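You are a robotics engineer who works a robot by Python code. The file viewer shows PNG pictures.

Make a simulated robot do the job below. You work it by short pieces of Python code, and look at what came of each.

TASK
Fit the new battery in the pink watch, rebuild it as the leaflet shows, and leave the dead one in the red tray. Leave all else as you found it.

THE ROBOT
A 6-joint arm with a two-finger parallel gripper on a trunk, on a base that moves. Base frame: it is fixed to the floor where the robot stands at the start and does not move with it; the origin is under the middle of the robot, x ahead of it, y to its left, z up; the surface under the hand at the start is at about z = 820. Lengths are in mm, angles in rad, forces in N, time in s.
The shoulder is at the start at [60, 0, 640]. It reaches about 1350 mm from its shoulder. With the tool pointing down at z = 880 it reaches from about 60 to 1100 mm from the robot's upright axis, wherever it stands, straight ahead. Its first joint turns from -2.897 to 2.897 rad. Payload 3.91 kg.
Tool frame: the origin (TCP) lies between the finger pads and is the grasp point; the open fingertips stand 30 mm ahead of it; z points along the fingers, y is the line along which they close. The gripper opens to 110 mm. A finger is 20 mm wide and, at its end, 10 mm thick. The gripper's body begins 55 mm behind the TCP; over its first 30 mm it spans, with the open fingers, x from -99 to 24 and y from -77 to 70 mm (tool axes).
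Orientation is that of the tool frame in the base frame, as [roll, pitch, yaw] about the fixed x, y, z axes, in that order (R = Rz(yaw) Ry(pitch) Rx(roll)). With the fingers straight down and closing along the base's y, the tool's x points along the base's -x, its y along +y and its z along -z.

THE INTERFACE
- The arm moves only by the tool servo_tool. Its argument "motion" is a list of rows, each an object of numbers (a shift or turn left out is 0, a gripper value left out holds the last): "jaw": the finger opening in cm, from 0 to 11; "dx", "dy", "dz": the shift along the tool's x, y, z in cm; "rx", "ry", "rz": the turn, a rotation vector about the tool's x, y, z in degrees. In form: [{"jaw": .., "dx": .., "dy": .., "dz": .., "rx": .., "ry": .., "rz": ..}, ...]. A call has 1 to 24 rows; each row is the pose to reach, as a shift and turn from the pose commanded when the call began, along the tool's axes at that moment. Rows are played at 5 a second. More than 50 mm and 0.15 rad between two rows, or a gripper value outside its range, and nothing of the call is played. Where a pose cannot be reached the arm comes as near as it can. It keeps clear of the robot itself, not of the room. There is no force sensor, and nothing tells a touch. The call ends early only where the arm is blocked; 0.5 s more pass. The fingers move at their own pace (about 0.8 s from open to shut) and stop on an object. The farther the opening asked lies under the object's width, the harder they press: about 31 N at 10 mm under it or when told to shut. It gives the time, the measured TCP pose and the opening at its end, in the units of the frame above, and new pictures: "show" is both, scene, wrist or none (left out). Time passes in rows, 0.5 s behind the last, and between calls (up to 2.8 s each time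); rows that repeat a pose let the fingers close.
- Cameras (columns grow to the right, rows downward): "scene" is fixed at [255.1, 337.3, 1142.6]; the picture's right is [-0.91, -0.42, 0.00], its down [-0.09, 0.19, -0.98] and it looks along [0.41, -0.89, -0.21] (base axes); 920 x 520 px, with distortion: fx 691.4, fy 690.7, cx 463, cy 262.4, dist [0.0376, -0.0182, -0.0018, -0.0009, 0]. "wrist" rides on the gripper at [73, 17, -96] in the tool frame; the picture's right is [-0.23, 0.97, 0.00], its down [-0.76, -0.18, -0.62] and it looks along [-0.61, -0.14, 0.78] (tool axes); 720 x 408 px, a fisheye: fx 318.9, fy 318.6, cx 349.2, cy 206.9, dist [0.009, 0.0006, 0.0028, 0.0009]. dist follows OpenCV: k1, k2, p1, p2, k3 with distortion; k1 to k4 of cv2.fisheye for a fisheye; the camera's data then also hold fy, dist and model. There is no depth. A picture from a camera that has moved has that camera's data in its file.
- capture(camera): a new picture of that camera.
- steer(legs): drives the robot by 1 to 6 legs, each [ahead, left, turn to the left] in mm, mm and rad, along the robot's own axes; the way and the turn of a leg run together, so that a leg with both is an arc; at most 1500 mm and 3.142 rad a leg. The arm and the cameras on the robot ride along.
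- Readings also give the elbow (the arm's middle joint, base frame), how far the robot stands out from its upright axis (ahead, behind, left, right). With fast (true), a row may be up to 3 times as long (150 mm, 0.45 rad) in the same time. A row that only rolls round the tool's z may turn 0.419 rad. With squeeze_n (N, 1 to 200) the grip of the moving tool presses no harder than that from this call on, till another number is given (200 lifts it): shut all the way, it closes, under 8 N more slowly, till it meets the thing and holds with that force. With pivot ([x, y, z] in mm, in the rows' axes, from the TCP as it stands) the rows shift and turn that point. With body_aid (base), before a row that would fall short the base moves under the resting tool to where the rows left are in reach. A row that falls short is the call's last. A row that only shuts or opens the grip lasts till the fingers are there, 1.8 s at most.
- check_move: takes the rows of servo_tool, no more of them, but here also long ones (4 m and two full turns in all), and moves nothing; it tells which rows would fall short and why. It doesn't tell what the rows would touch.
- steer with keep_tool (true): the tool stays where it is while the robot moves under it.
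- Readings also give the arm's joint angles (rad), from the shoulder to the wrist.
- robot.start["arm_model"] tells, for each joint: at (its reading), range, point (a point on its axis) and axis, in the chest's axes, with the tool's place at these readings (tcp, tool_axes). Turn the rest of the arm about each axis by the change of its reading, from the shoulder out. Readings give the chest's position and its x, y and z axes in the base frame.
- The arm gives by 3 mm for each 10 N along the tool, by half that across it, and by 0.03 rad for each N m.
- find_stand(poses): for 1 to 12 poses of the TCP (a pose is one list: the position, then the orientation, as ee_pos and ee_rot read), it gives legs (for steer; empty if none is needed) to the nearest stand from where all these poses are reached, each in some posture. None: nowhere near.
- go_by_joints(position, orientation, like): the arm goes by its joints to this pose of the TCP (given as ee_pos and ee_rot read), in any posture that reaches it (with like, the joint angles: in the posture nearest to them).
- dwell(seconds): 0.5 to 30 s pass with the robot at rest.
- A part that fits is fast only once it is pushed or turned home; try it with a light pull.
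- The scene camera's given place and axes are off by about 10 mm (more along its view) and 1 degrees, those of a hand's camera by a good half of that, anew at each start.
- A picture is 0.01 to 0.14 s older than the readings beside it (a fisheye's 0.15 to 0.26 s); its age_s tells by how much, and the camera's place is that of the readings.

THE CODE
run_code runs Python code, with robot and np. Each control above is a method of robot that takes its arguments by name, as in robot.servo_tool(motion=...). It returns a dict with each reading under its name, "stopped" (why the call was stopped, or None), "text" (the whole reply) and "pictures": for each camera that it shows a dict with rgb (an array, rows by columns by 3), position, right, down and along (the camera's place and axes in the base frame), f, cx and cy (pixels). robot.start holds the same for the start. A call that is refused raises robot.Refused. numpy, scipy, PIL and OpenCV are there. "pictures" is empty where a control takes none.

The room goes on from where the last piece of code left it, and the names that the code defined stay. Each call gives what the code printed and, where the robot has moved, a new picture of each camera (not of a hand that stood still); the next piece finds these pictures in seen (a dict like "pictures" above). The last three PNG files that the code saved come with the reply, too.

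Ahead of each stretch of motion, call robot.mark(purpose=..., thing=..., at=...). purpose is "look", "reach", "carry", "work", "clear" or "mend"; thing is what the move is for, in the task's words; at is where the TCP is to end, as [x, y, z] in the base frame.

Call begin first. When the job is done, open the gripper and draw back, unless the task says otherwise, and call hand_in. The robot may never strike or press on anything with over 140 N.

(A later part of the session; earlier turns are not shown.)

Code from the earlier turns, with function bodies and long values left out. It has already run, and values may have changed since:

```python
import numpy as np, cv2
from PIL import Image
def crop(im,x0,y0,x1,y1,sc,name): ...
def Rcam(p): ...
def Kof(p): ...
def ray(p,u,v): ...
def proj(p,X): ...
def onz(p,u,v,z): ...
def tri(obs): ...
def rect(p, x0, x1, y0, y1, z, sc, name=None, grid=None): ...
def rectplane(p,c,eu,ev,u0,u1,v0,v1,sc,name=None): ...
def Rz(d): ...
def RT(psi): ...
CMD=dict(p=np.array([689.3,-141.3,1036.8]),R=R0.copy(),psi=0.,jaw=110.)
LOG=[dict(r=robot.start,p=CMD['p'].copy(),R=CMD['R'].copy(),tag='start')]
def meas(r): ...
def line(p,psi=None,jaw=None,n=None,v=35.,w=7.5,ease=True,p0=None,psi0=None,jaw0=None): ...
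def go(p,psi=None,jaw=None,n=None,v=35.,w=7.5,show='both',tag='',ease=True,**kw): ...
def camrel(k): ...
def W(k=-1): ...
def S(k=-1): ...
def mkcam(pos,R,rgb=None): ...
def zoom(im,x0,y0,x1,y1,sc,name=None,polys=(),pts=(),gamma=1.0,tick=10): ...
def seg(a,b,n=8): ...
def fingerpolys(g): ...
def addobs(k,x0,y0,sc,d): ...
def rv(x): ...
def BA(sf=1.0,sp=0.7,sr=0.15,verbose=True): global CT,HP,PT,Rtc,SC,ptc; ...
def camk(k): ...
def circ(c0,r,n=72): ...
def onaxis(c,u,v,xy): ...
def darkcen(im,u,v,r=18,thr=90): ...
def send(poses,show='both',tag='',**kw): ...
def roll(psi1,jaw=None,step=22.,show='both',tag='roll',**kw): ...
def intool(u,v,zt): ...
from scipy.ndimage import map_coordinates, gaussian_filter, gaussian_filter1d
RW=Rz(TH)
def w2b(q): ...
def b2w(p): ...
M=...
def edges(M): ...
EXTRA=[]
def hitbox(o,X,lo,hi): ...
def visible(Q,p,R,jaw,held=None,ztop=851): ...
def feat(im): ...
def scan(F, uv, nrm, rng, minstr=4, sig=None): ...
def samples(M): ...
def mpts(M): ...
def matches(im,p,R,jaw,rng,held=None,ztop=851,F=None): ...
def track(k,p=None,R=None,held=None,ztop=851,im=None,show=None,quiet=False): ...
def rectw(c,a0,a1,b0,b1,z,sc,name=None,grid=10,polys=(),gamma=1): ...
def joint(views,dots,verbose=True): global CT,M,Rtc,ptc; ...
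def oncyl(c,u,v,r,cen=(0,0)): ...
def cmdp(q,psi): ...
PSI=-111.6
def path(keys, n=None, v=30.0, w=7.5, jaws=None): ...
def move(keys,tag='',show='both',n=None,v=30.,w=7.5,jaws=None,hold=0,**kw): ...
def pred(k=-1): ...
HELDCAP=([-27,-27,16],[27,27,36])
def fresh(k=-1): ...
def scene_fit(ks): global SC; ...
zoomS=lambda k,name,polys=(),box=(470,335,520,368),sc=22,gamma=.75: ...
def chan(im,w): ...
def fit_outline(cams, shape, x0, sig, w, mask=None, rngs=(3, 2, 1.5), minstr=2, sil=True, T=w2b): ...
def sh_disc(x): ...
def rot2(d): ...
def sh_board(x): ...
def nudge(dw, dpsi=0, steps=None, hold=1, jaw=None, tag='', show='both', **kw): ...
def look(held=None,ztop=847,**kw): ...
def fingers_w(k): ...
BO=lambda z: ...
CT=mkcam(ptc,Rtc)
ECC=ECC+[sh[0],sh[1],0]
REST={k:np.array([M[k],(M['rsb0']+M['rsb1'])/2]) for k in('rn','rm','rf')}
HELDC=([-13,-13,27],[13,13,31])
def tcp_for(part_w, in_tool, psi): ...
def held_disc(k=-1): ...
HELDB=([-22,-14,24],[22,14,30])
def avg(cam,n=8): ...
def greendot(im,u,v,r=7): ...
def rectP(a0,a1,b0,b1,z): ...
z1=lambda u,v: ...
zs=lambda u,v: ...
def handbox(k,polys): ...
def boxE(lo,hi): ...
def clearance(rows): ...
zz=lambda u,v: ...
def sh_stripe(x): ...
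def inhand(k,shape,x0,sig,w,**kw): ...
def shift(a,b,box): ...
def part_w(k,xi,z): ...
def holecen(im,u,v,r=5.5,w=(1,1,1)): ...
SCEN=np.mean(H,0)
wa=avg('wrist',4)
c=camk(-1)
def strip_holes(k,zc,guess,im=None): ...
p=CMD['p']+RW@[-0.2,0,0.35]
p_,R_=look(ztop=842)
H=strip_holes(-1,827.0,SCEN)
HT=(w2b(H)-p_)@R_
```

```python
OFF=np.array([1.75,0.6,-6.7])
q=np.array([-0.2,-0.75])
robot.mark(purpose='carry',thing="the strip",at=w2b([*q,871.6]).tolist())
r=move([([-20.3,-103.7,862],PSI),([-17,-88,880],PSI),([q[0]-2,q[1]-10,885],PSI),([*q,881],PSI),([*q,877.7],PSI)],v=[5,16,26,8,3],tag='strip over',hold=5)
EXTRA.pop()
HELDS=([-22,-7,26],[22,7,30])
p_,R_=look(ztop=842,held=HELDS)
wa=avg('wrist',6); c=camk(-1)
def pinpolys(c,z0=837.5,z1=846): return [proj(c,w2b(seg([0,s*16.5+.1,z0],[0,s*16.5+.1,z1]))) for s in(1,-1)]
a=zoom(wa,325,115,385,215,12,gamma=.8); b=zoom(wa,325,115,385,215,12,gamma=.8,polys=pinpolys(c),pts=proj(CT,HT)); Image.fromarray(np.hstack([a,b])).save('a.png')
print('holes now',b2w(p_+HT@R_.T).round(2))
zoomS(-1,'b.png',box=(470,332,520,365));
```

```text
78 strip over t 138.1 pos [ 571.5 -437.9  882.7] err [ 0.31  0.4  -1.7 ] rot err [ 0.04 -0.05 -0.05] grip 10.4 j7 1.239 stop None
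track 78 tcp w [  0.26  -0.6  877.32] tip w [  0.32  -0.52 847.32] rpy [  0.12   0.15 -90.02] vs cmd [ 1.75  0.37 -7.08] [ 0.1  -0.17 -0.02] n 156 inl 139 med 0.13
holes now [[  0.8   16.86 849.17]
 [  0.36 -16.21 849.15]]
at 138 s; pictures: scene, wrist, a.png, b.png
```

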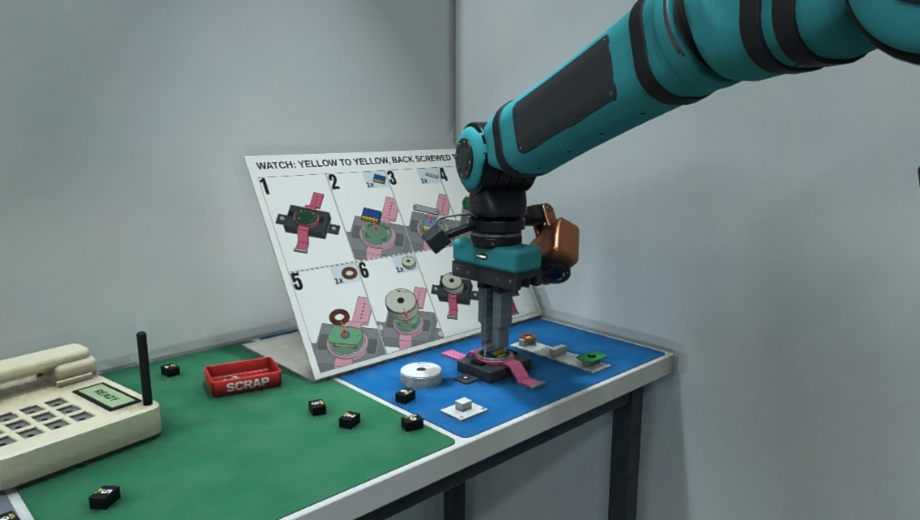

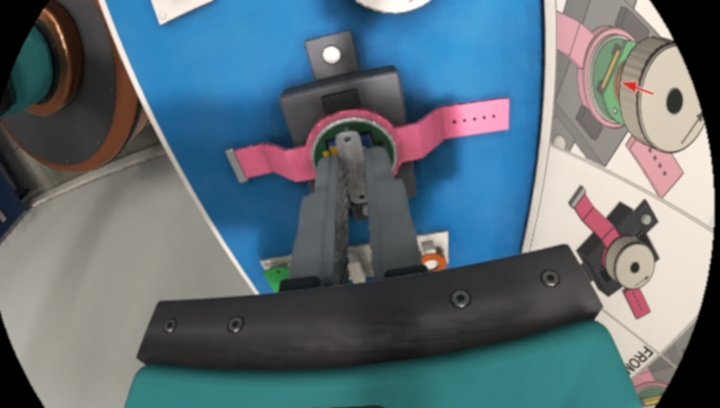

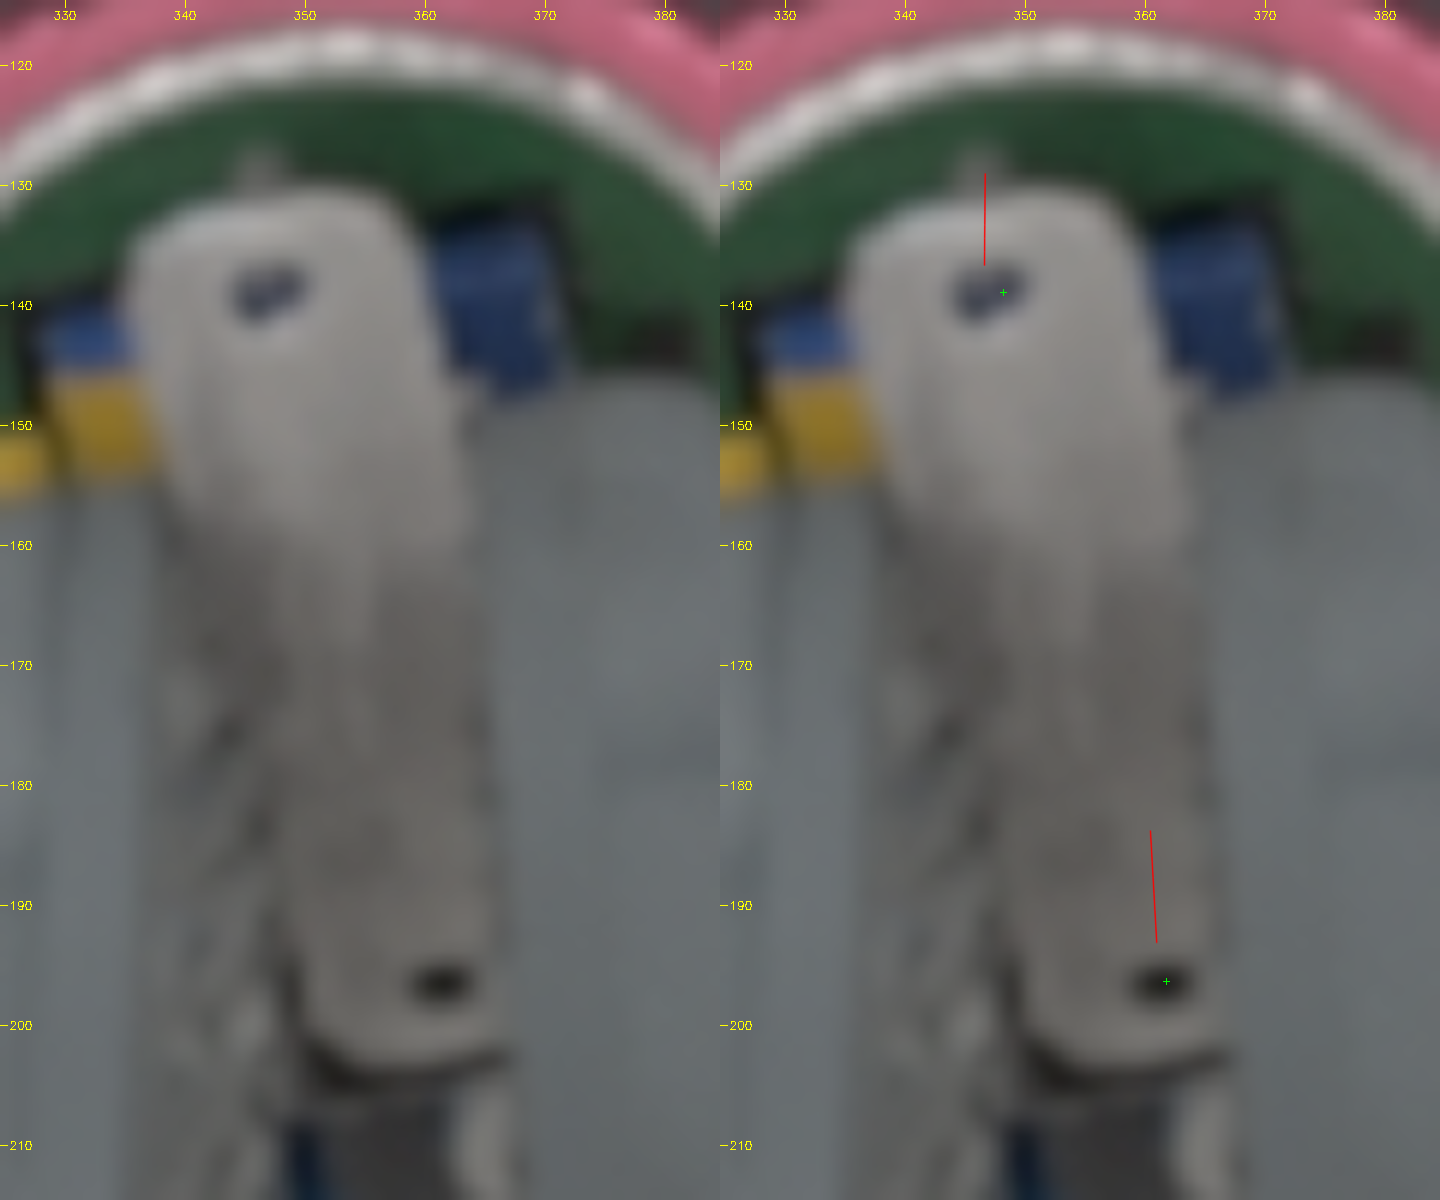

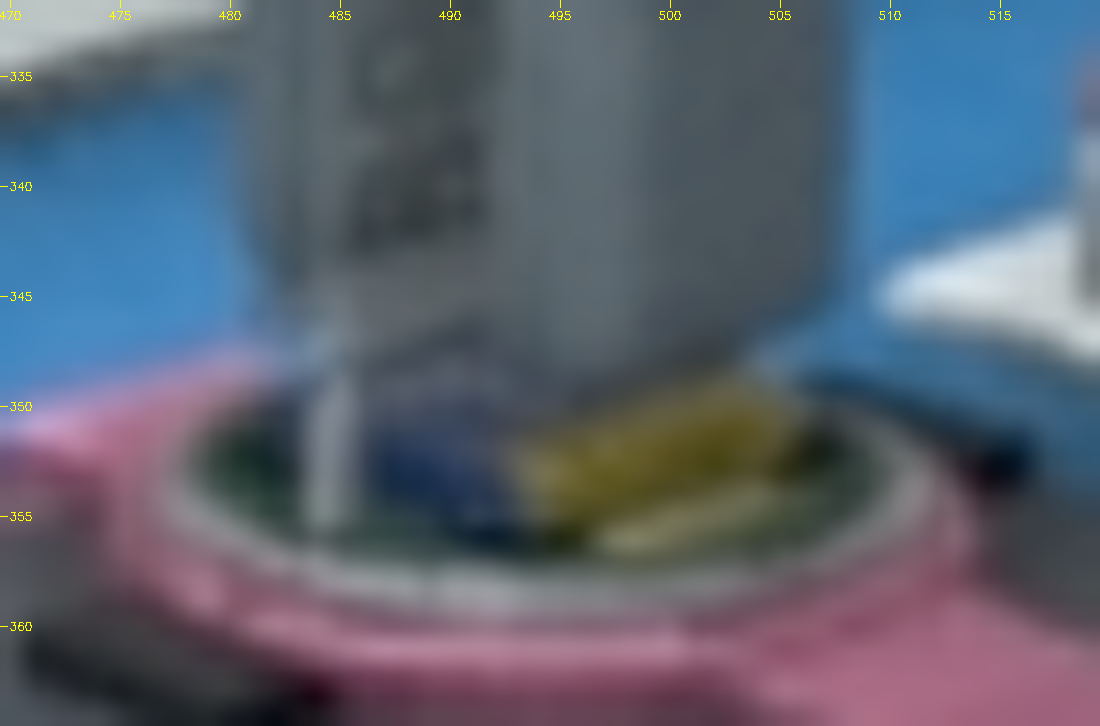

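```python
HT=np.array([onz(CT,346.9,138.8,28.2),onz(CT,361.4,196.5,28.15)]); print(HT.round(2))
for k in (43,46,63,68):
    c=camk(k); out=[]
    for s,zs_ in((1,(840,843)),(-1,(843,845))):
        for z in zs_:
            aa=np.linspace(-3,3,61); uv=proj(c,w2b(np.c_[aa,np.full(61,s*16.5+.1),np.full(61,z)])); g=map_coordinates(c['rgb'][...,2].astype(float),[uv[:,1],uv[:,0]],order=1); w=np.clip(g-(g.max()+g.min())/2,0,None); out.append(round((w*aa).sum()/w.sum(),2))
    print(k,out)
r=nudge([-0.3,-0.15,-1.9],steps=1,hold=4,tag='strip trim'); p_,R_=look(ztop=842,held=HELDS)
print('holes now',b2w(p_+HT@R_.T).round(2))
wa=avg('wrist',6); c=camk(-1)
a=zoom(wa,325,115,385,215,12,gamma=.8); b=zoom(wa,325,115,385,215,12,gamma=.8,polys=pinpolys(c),pts=proj(CT,HT)); Image.fromarray(np.hstack([a,b])).save('a.png')
```

```text
[[ 17.53  -0.06  28.2 ]
 [-15.79  -0.14  28.15]]
43 [np.float64(-0.41), np.float64(-0.34), np.float64(-1.6), np.float64(1.05)]
46 [np.float64(-0.37), np.float64(-0.34), np.float64(-0.54), np.float64(-0.01)]
63 [np.float64(-0.32), np.float64(-0.33), np.float64(-0.83), np.float64(-0.03)]
68 [np.float64(-0.16), np.float64(-0.15), np.float64(-1.83), np.float64(-0.32)]
79 strip trim t 139.2 pos [ 572.4 -436.3  880.8] err [ 1.54  2.03 -1.7 ] rot err [ 0.04 -0.05 -0.05] grip 10.4 j7 1.239 stop None
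track 79 tcp w [ -0.74  -0.37 875.8 ] tip w [ -0.68  -0.3  845.8 ] rpy [  0.12   0.13 -89.99] vs cmd [ 1.23  0.98 -6.7 ] [ 0.07 -0.16  0.01] n 161 inl 143 med 0.13
holes now [[ -0.74  17.22 847.64]
 [ -0.82 -16.1  847.62]]
at 139 s; pictures: scene, wrist, a.png
```

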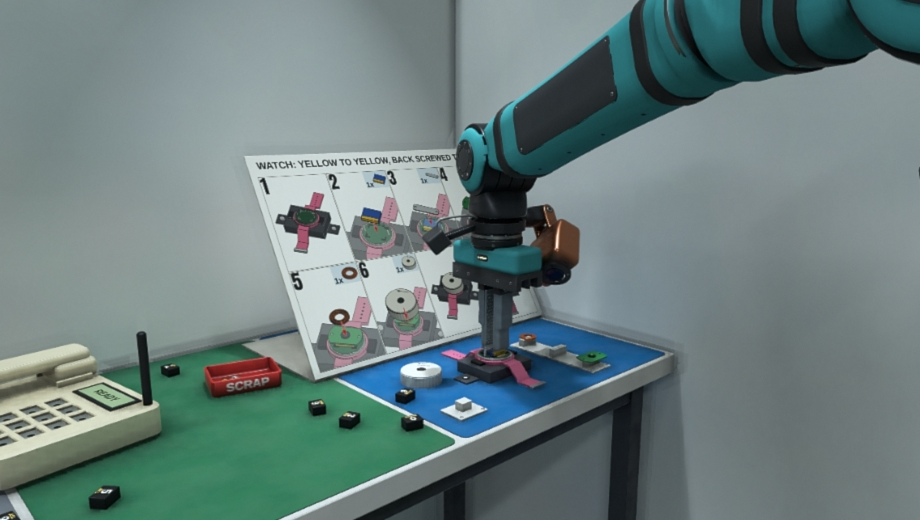

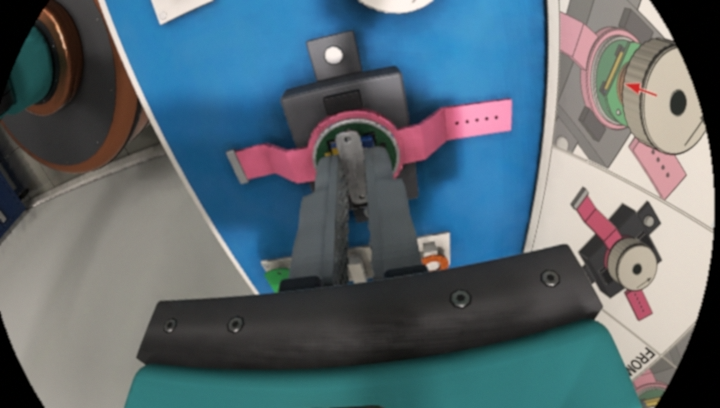

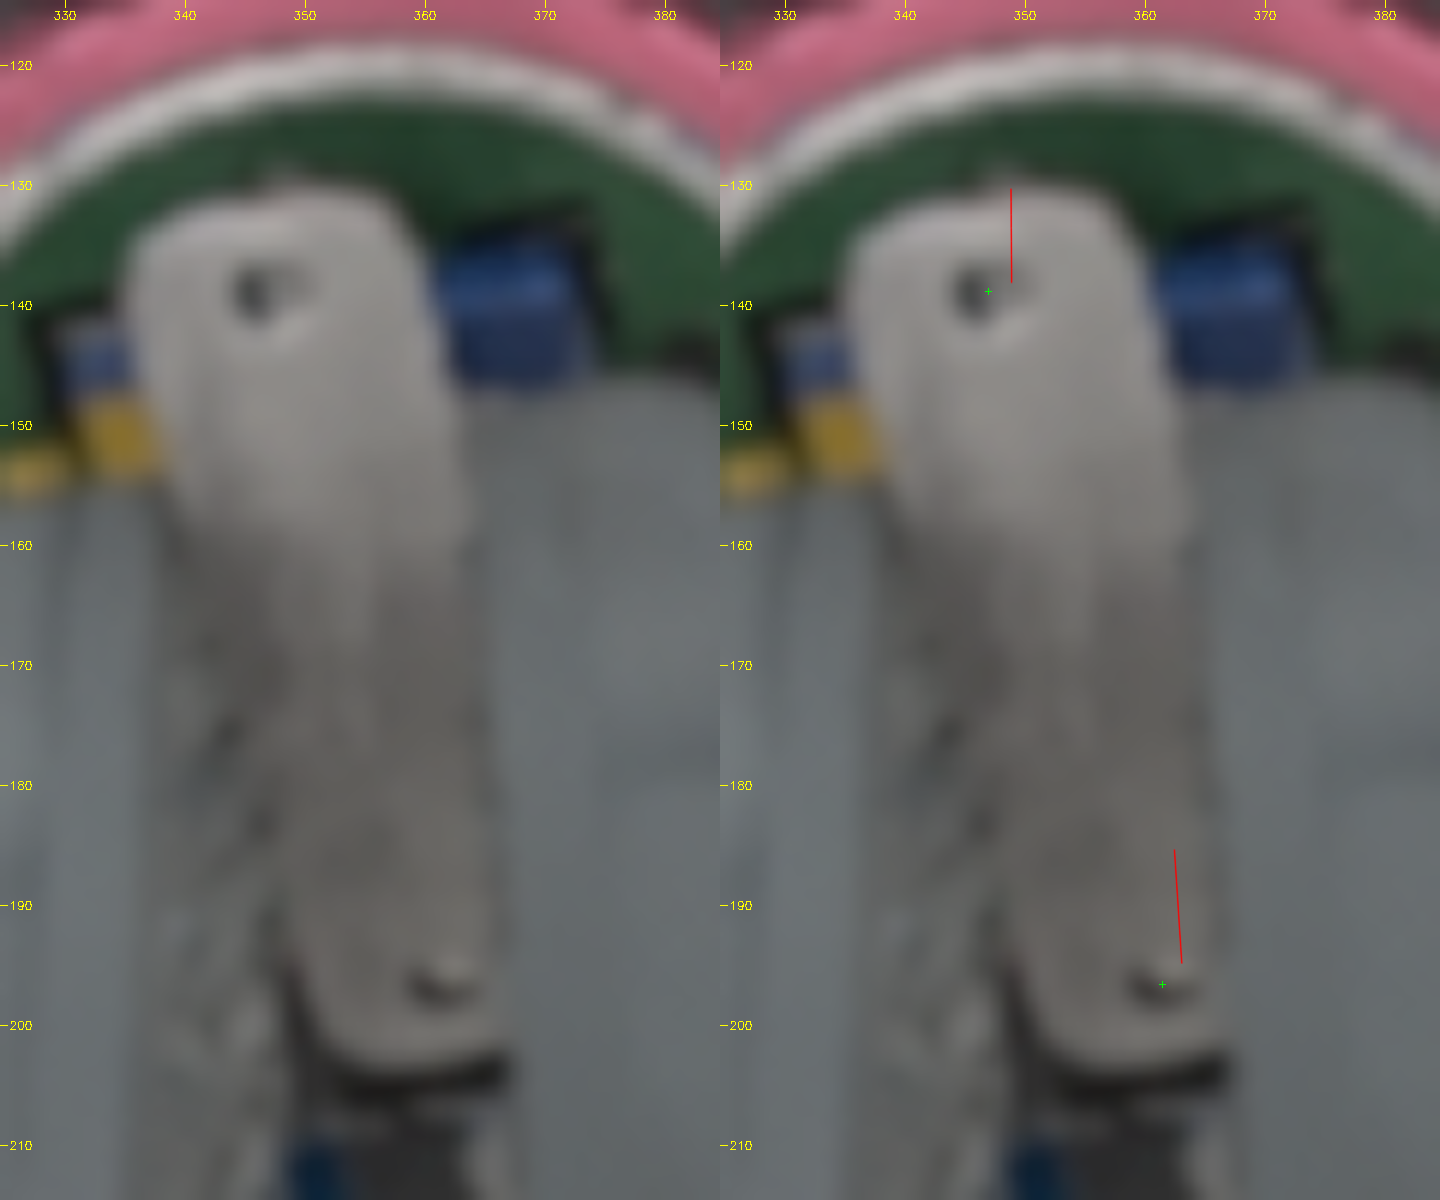

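```python
r=nudge([0.3,-0.2,-2.4],steps=3,hold=3,tag='strip on pins'); p_,R_=look(ztop=842,held=HELDS)
print('holes now',b2w(p_+HT@R_.T).round(2))
wa=avg('wrist',6); c=camk(-1)
a=zoom(wa,325,115,385,215,12,gamma=.8); b=zoom(wa,325,115,385,215,12,gamma=.8,polys=pinpolys(c),pts=proj(CT,HT)); Image.fromarray(np.hstack([a,b])).save('a.png')
```

```text
80 strip on pins t 140.5 pos [ 572.1 -438.4  879.8] err [ 1.04  0.23 -0.3 ] rot err [-0.07 -0.01  0.07] grip 10.4 j7 1.237 stop None
track 80 tcp w [ -0.43  -1.04 873.77] tip w [ -0.39  -0.97 843.77] rpy [  0.09   0.13 -90.02] vs cmd [ 1.07  0.54 -6.33] [ 0.09 -0.13 -0.02] n 156 inl 141 med 0.14
holes now [[ -0.44  16.55 845.61]
 [ -0.53 -16.76 845.59]]
at 141 s; pictures: scene, wrist, a.png
```

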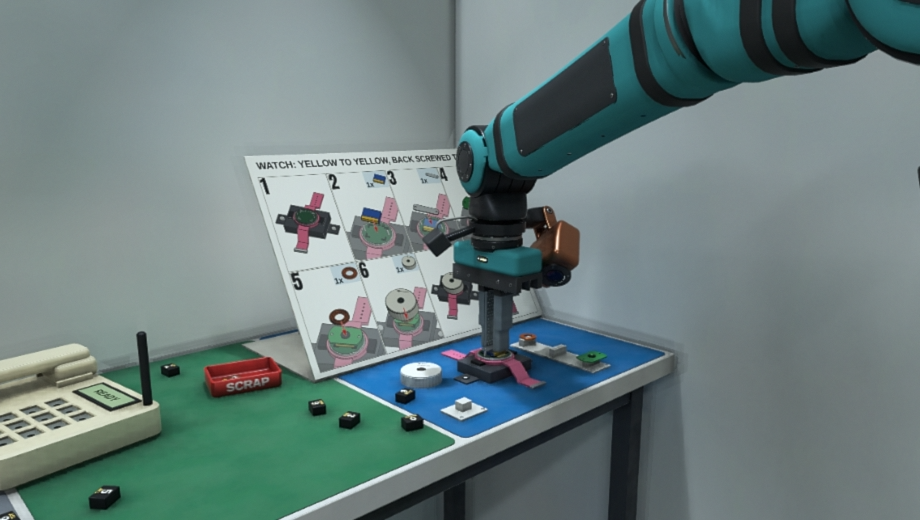

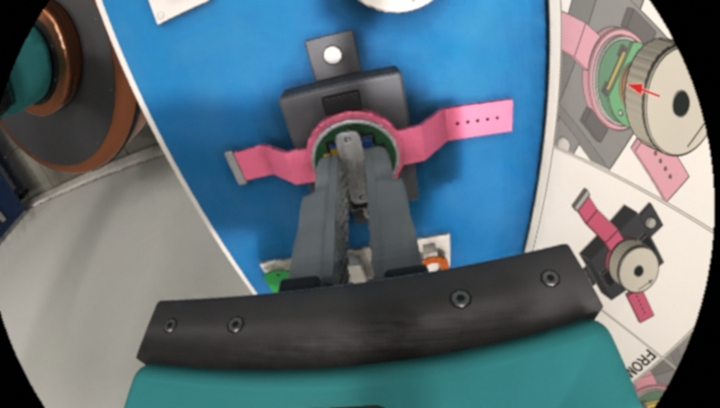

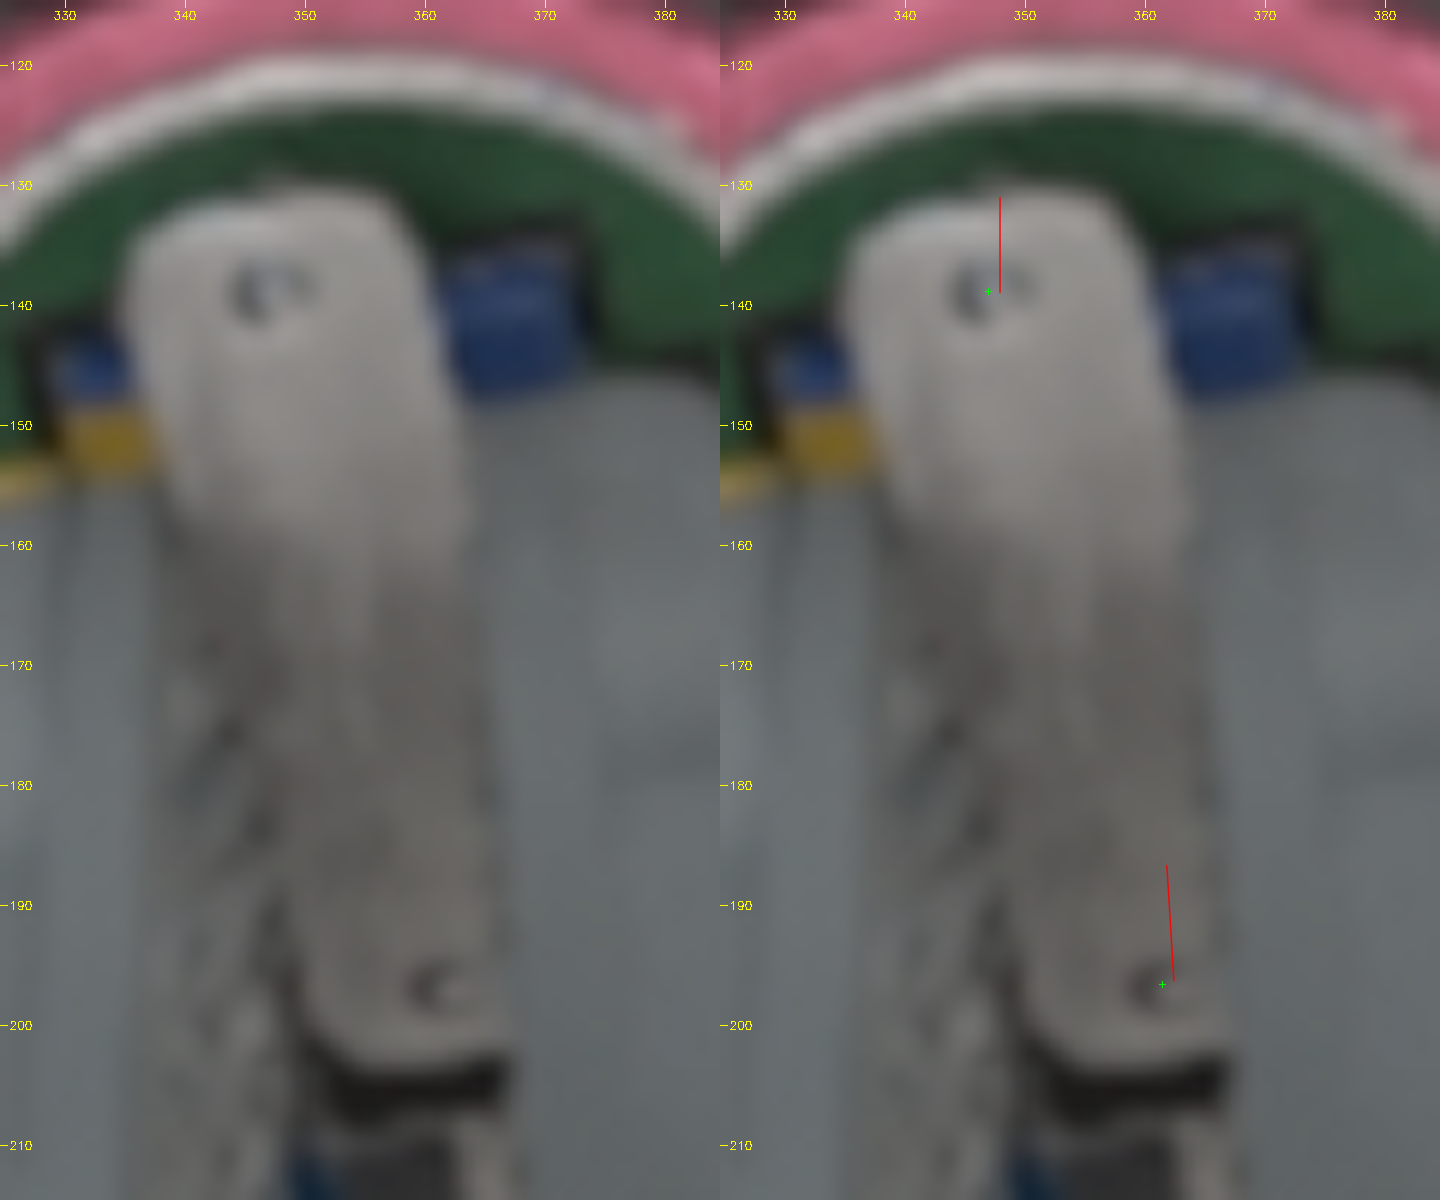

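```python
print(CMD); print(len(LOG)); print(pred())
import inspect
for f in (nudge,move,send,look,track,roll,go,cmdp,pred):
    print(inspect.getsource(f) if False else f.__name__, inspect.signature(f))
print(OFF,ECC)
im=W(-1)['rgb'] if isinstance(W(-1),dict) else W(-1)
print(type(W(-1)))
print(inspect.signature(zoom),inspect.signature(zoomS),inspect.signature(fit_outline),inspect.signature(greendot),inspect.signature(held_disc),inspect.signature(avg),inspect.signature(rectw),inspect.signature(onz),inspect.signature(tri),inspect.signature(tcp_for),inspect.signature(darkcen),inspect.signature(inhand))
```

```text
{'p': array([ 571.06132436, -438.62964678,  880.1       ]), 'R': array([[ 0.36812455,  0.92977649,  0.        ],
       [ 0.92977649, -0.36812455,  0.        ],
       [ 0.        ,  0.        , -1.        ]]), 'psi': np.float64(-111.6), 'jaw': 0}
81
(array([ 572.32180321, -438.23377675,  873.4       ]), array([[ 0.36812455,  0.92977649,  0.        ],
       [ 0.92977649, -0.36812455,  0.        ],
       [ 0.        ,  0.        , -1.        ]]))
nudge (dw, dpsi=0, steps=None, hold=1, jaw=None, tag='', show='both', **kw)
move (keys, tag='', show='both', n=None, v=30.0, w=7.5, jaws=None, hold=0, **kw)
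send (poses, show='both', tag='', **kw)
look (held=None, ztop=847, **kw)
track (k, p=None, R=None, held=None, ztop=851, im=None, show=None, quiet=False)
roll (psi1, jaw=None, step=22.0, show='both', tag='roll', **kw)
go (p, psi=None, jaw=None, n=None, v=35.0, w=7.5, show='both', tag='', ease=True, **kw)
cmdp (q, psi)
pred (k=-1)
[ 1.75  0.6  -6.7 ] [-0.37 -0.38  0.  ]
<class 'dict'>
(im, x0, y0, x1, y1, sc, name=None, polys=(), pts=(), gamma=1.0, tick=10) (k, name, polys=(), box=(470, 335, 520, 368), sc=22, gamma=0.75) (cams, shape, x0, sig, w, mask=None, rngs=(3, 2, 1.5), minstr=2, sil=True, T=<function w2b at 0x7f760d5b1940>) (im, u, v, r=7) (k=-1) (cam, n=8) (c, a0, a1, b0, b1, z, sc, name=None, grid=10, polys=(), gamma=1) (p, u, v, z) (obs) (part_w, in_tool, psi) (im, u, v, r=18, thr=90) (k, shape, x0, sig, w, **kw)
at 141 s; pictures: none, as the robot has not moved
```

```python
from PIL import Image
Image.fromarray(W(-1)['rgb']).resize((1440,816),Image.LANCZOS).save('w.png')
Image.fromarray(S(-1)['rgb']).resize((1380,780),Image.LANCZOS).save('s.png')
print([ (i,LOG[i].get('tag') if isinstance(LOG[i],dict) else None) for i in range(60,81)])
print(LOG[-1].keys())
print(HELDS,HELDB,HELDC,HELDCAP); print(EXTRA); print(REST,M)
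print(CT)
```

```text
[(60, 'new press'), (61, 'new pull'), (62, 'new reseat'), (63, 'new let go'), (64, 'new regrip'), (65, 'new press2'), (66, 'new pull2'), (67, 'new set'), (68, 'new release'), (69, 'to board'), (70, 'board down2'), (71, 'board grip2'), (72, 'board up2'), (73, 'board to near'), (74, 'board release2'), (75, 'to strip'), (76, 'strip down'), (77, 'strip grip'), (78, 'strip over'), (79, 'strip trim'), (80, 'strip on pins')]
dict_keys(['r', 'p', 'R', 'tag'])
([-22, -7, 26], [22, 7, 30]) ([-22, -14, 24], [22, 14, 30]) ([-13, -13, 27], [13, 13, 31]) ([-27, -27, 16], [27, 27, 36])
[([-90, -125, 826.5], [-62, -82, 830]), ([22, -118, 826.5], [49, -91, 829])]
{'rn': array([ -75.57988028, -103.06156263]), 'rm': array([ -20.19947575, -103.06156263]), 'rf': array([  35.25399407, -103.06156263])} {'zp': np.float64(816.3555145697735), 'ra0': np.float64(-93.86046133068245), 'ra1': np.float64(51.43147308770791), 'rb0': np.float64(-120.97579297620068), 'rb1': np.float64(-84.35976880765254), 'zr': np.float64(826.4374318765678), 'rw': np.float64(4.540436786336514), 'rn': np.float64(-75.57988028387128), 'rm': np.float64(-20.199475750581975), 'rf': np.float64(35.253994068569234), 'rsb0': np.float64(-116.3729754452632), 'rsb1': np.float64(-89.75014982319583), 'ba0': np.float64(-83.80867865081177), 'ba1': np.float64(-49.30617928112457), 'bb0': np.float64(95.57425587660364), 'bb1': np.float64(136.2024991903494), 'zs': np.float64(816.2539746464861), 'sw': np.float64(10.22132191468701), 'se': np.float64(92.6693438430899), 'sg': np.float64(51.66834436383692), 'ss': np.float64(35.03570371802862), 'zs2': np.float64(832.5622629741883), 'ha': np.float64(30.259238214867867), 'hb': np.float64(38.34205397261898), 'zh': np.float64(828.4751447361193), 'ta': np.float64(12.047772077145959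), 'tb': np.float64(60.34415366905123), 'ztab': np.float64(816.1353978919489), 'bu': np.float64(-76.30552958488158), 'buw': np.float64(12.199771722626897), 'zbu': np.float64(817.2154486112524), 'zm': np.float64(813.5015942500683), 'mL': np.float64(159.43102580186869), 'mN': np.float64(-114.63047810700297), 'mR': -230.0, 'h0': 58.2, 'hs': 6.05}
{'f': 318.9, 'fy': 318.6, 'cx': 349.2, 'cy': 206.9, 'dist': array([0.009 , 0.0006, 0.0028, 0.0009]), 'model': 'fisheye', 'position': array([  80.49086507,   14.82705491, -100.92774098]), 'right': array([-0.21910007,  0.97569949, -0.00238026]), 'down': array([-0.75949798, -0.17208094, -0.6273364 ]), 'along': array([-0.61250141, -0.13564165,  0.77874474]), 'rgb': None}
at 141 s; pictures: w.png, s.png
```

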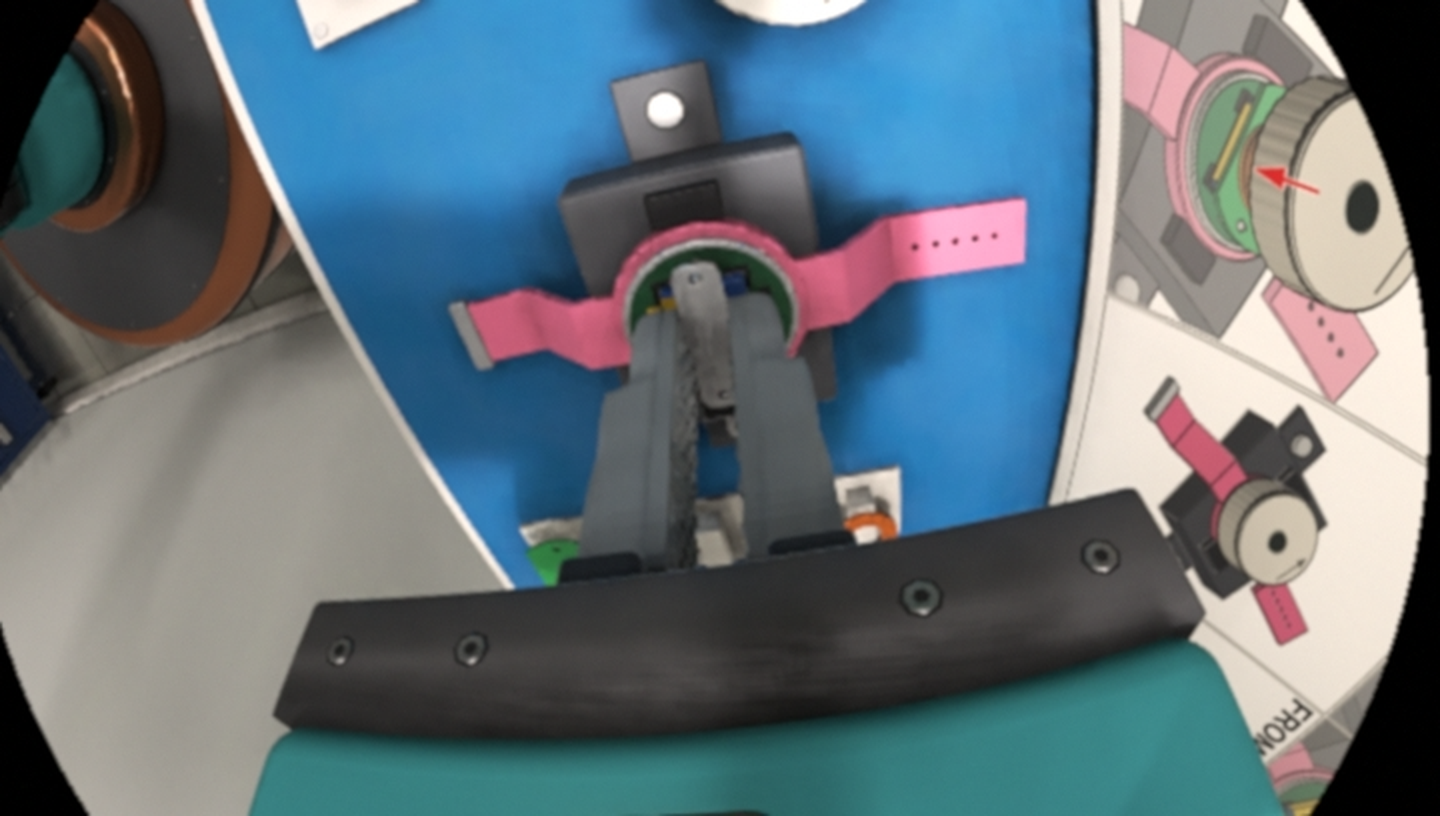

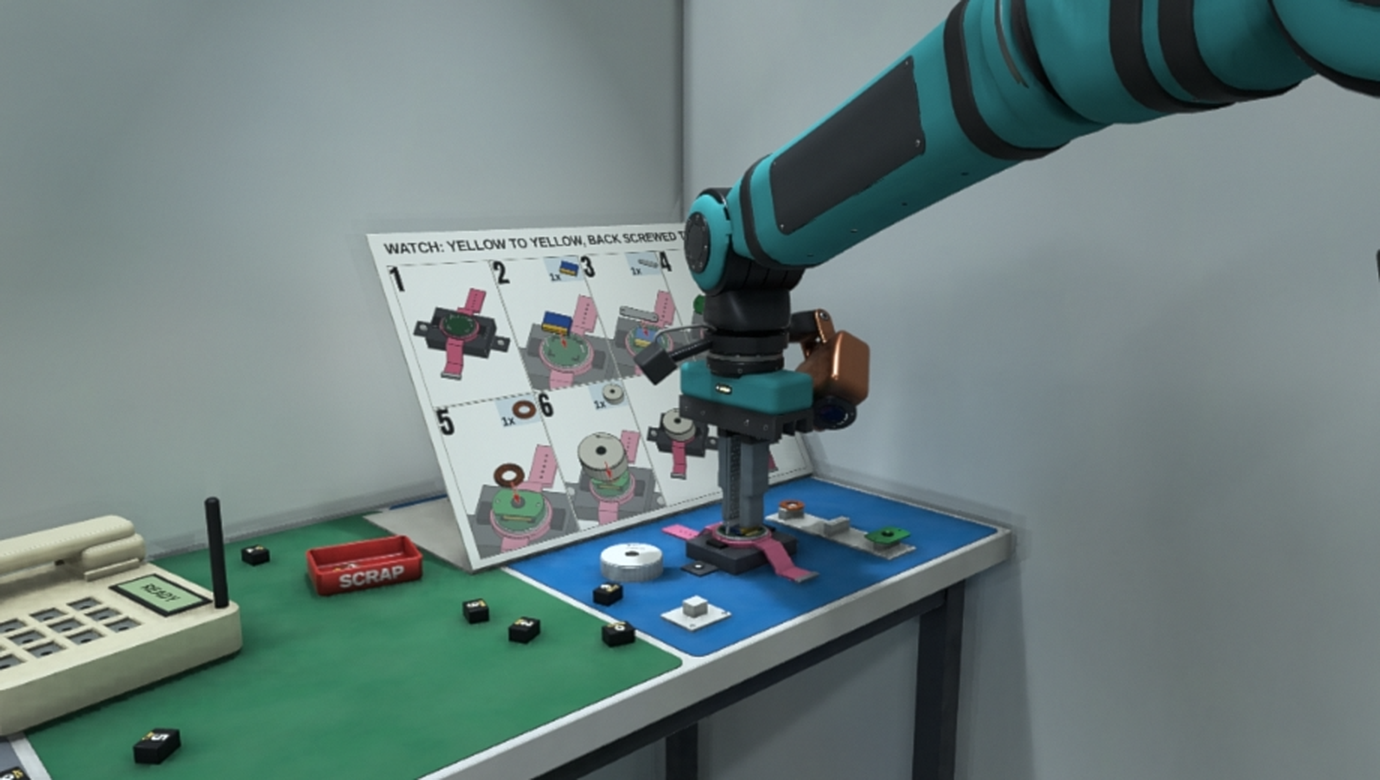

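```python
robot.mark(purpose="carry",thing="the strip",at=[float(x) for x in w2b(np.array([-0.25,-1.0,871.6]))])
r=nudge([0.15,0,-2.5],steps=2,hold=3,tag='strip down2')
look(held=HELDS,ztop=847)
zoom(W(-1)['rgb'],300,105,410,230,8,'z.png')
zoomS(-1,'zs.png')
```

```text
81 strip down2 t 141.6 pos [ 572.1 -437.6  878.4] err [0.9  1.08 0.8 ] rot err [0.03 0.08 0.07] grip 10.4 j7 1.239 stop None
track 81 tcp w [ -0.19  -0.98 872.11] tip w [ -0.15  -0.95 842.11] rpy [  0.08   0.06 -90.  ] vs cmd [ 1.17  0.56 -5.49] [ 0.03 -0.1   0.  ] n 156 inl 139 med 0.15
at 142 s; pictures: scene, wrist, z.png, zs.png
```

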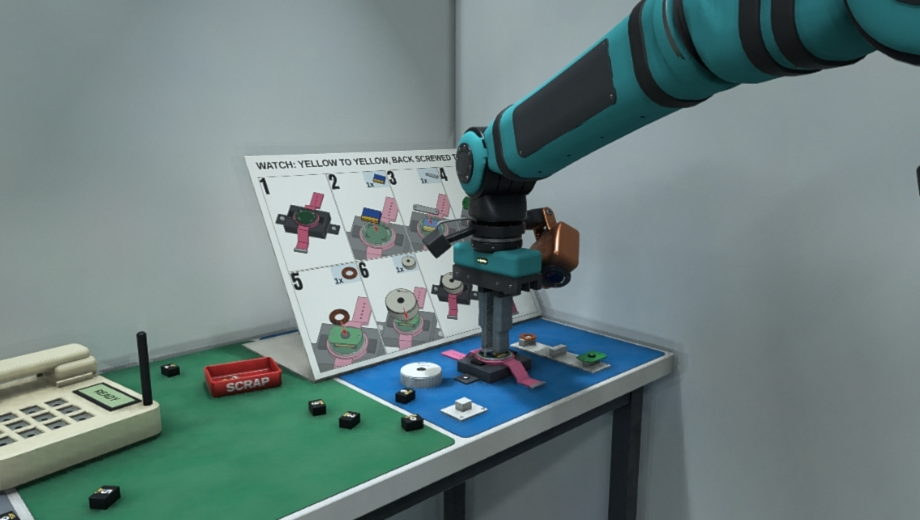

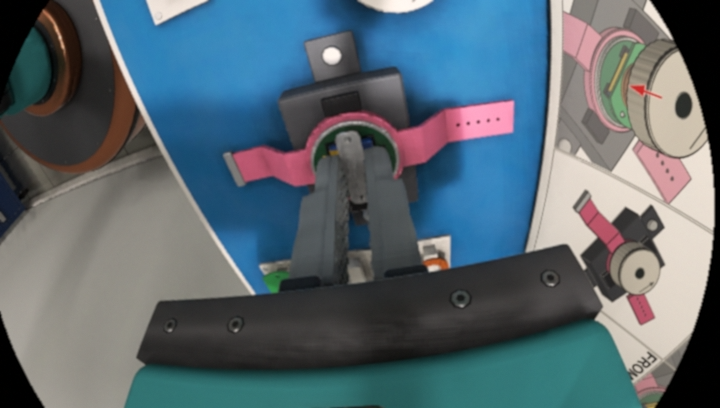

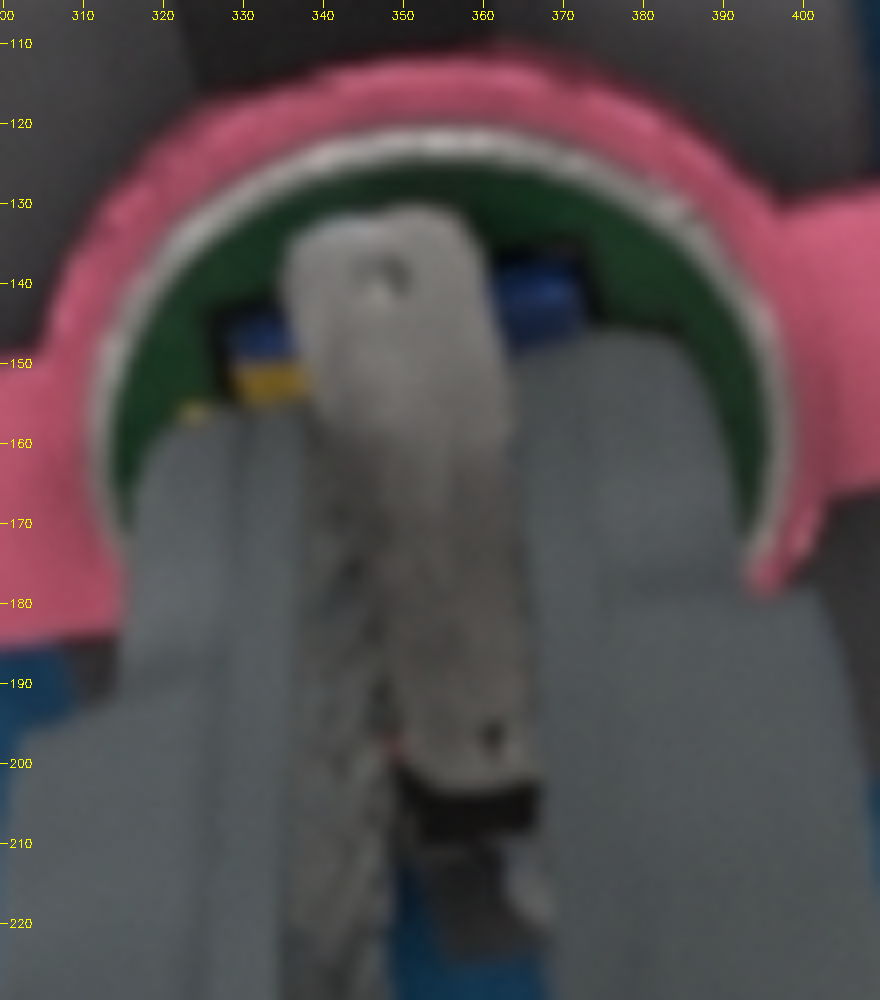

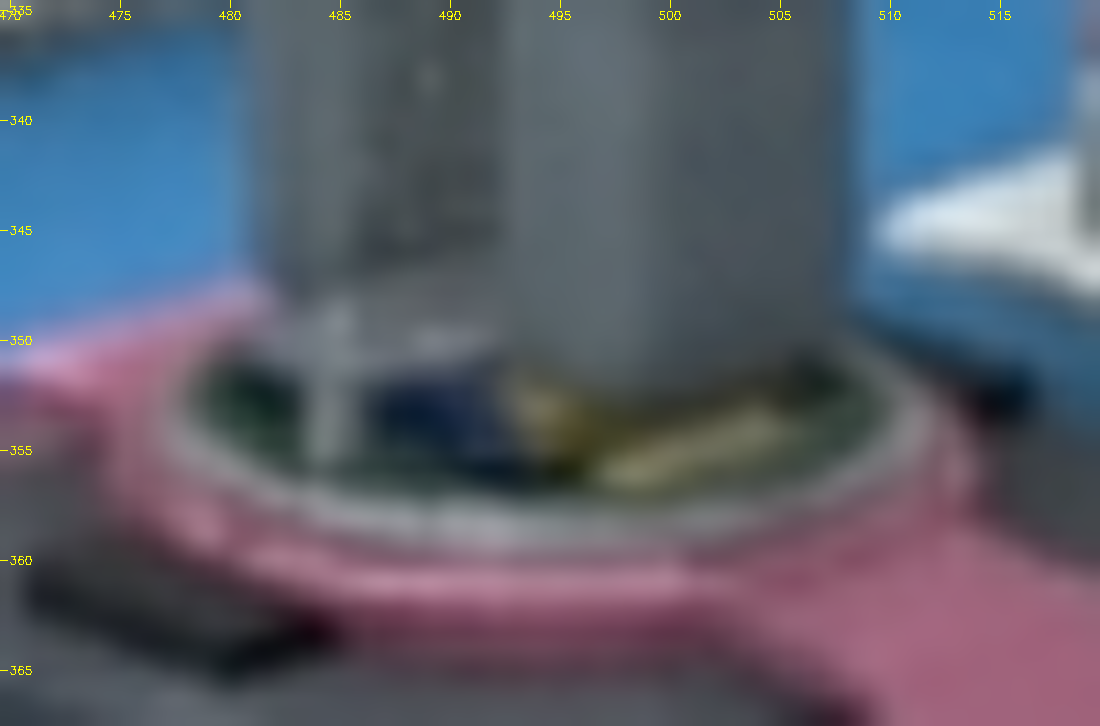

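```python
robot.mark(purpose="clear",thing="the strip",at=[float(x) for x in w2b(np.array([-0.2,-1.0,873]))])
r=nudge([0,0,0.8],steps=1,hold=3,jaw=20,tag='strip release')
look(held=None,ztop=847)
zoom(W(-1)['rgb'],300,105,410,230,8,'z.png')
zoomS(-1,'zs.png')
```

```text
82 strip release t 142.8 pos [ 572.5 -437.6  878.4] err [ 1.3   1.08 -0.  ] rot err [0.05 0.14 0.07] grip 20.3 j7 1.239 stop None
track 82 tcp w [  0.31  -0.79 872.16] tip w [  0.3   -0.77 842.16] rpy [ -0.02   0.04 -89.97] vs cmd [ 1.71  0.55 -6.24] [0.05 0.   0.03] n 162 inl 148 med 0.16
at 143 s; pictures: scene, wrist, z.png, zs.png
```

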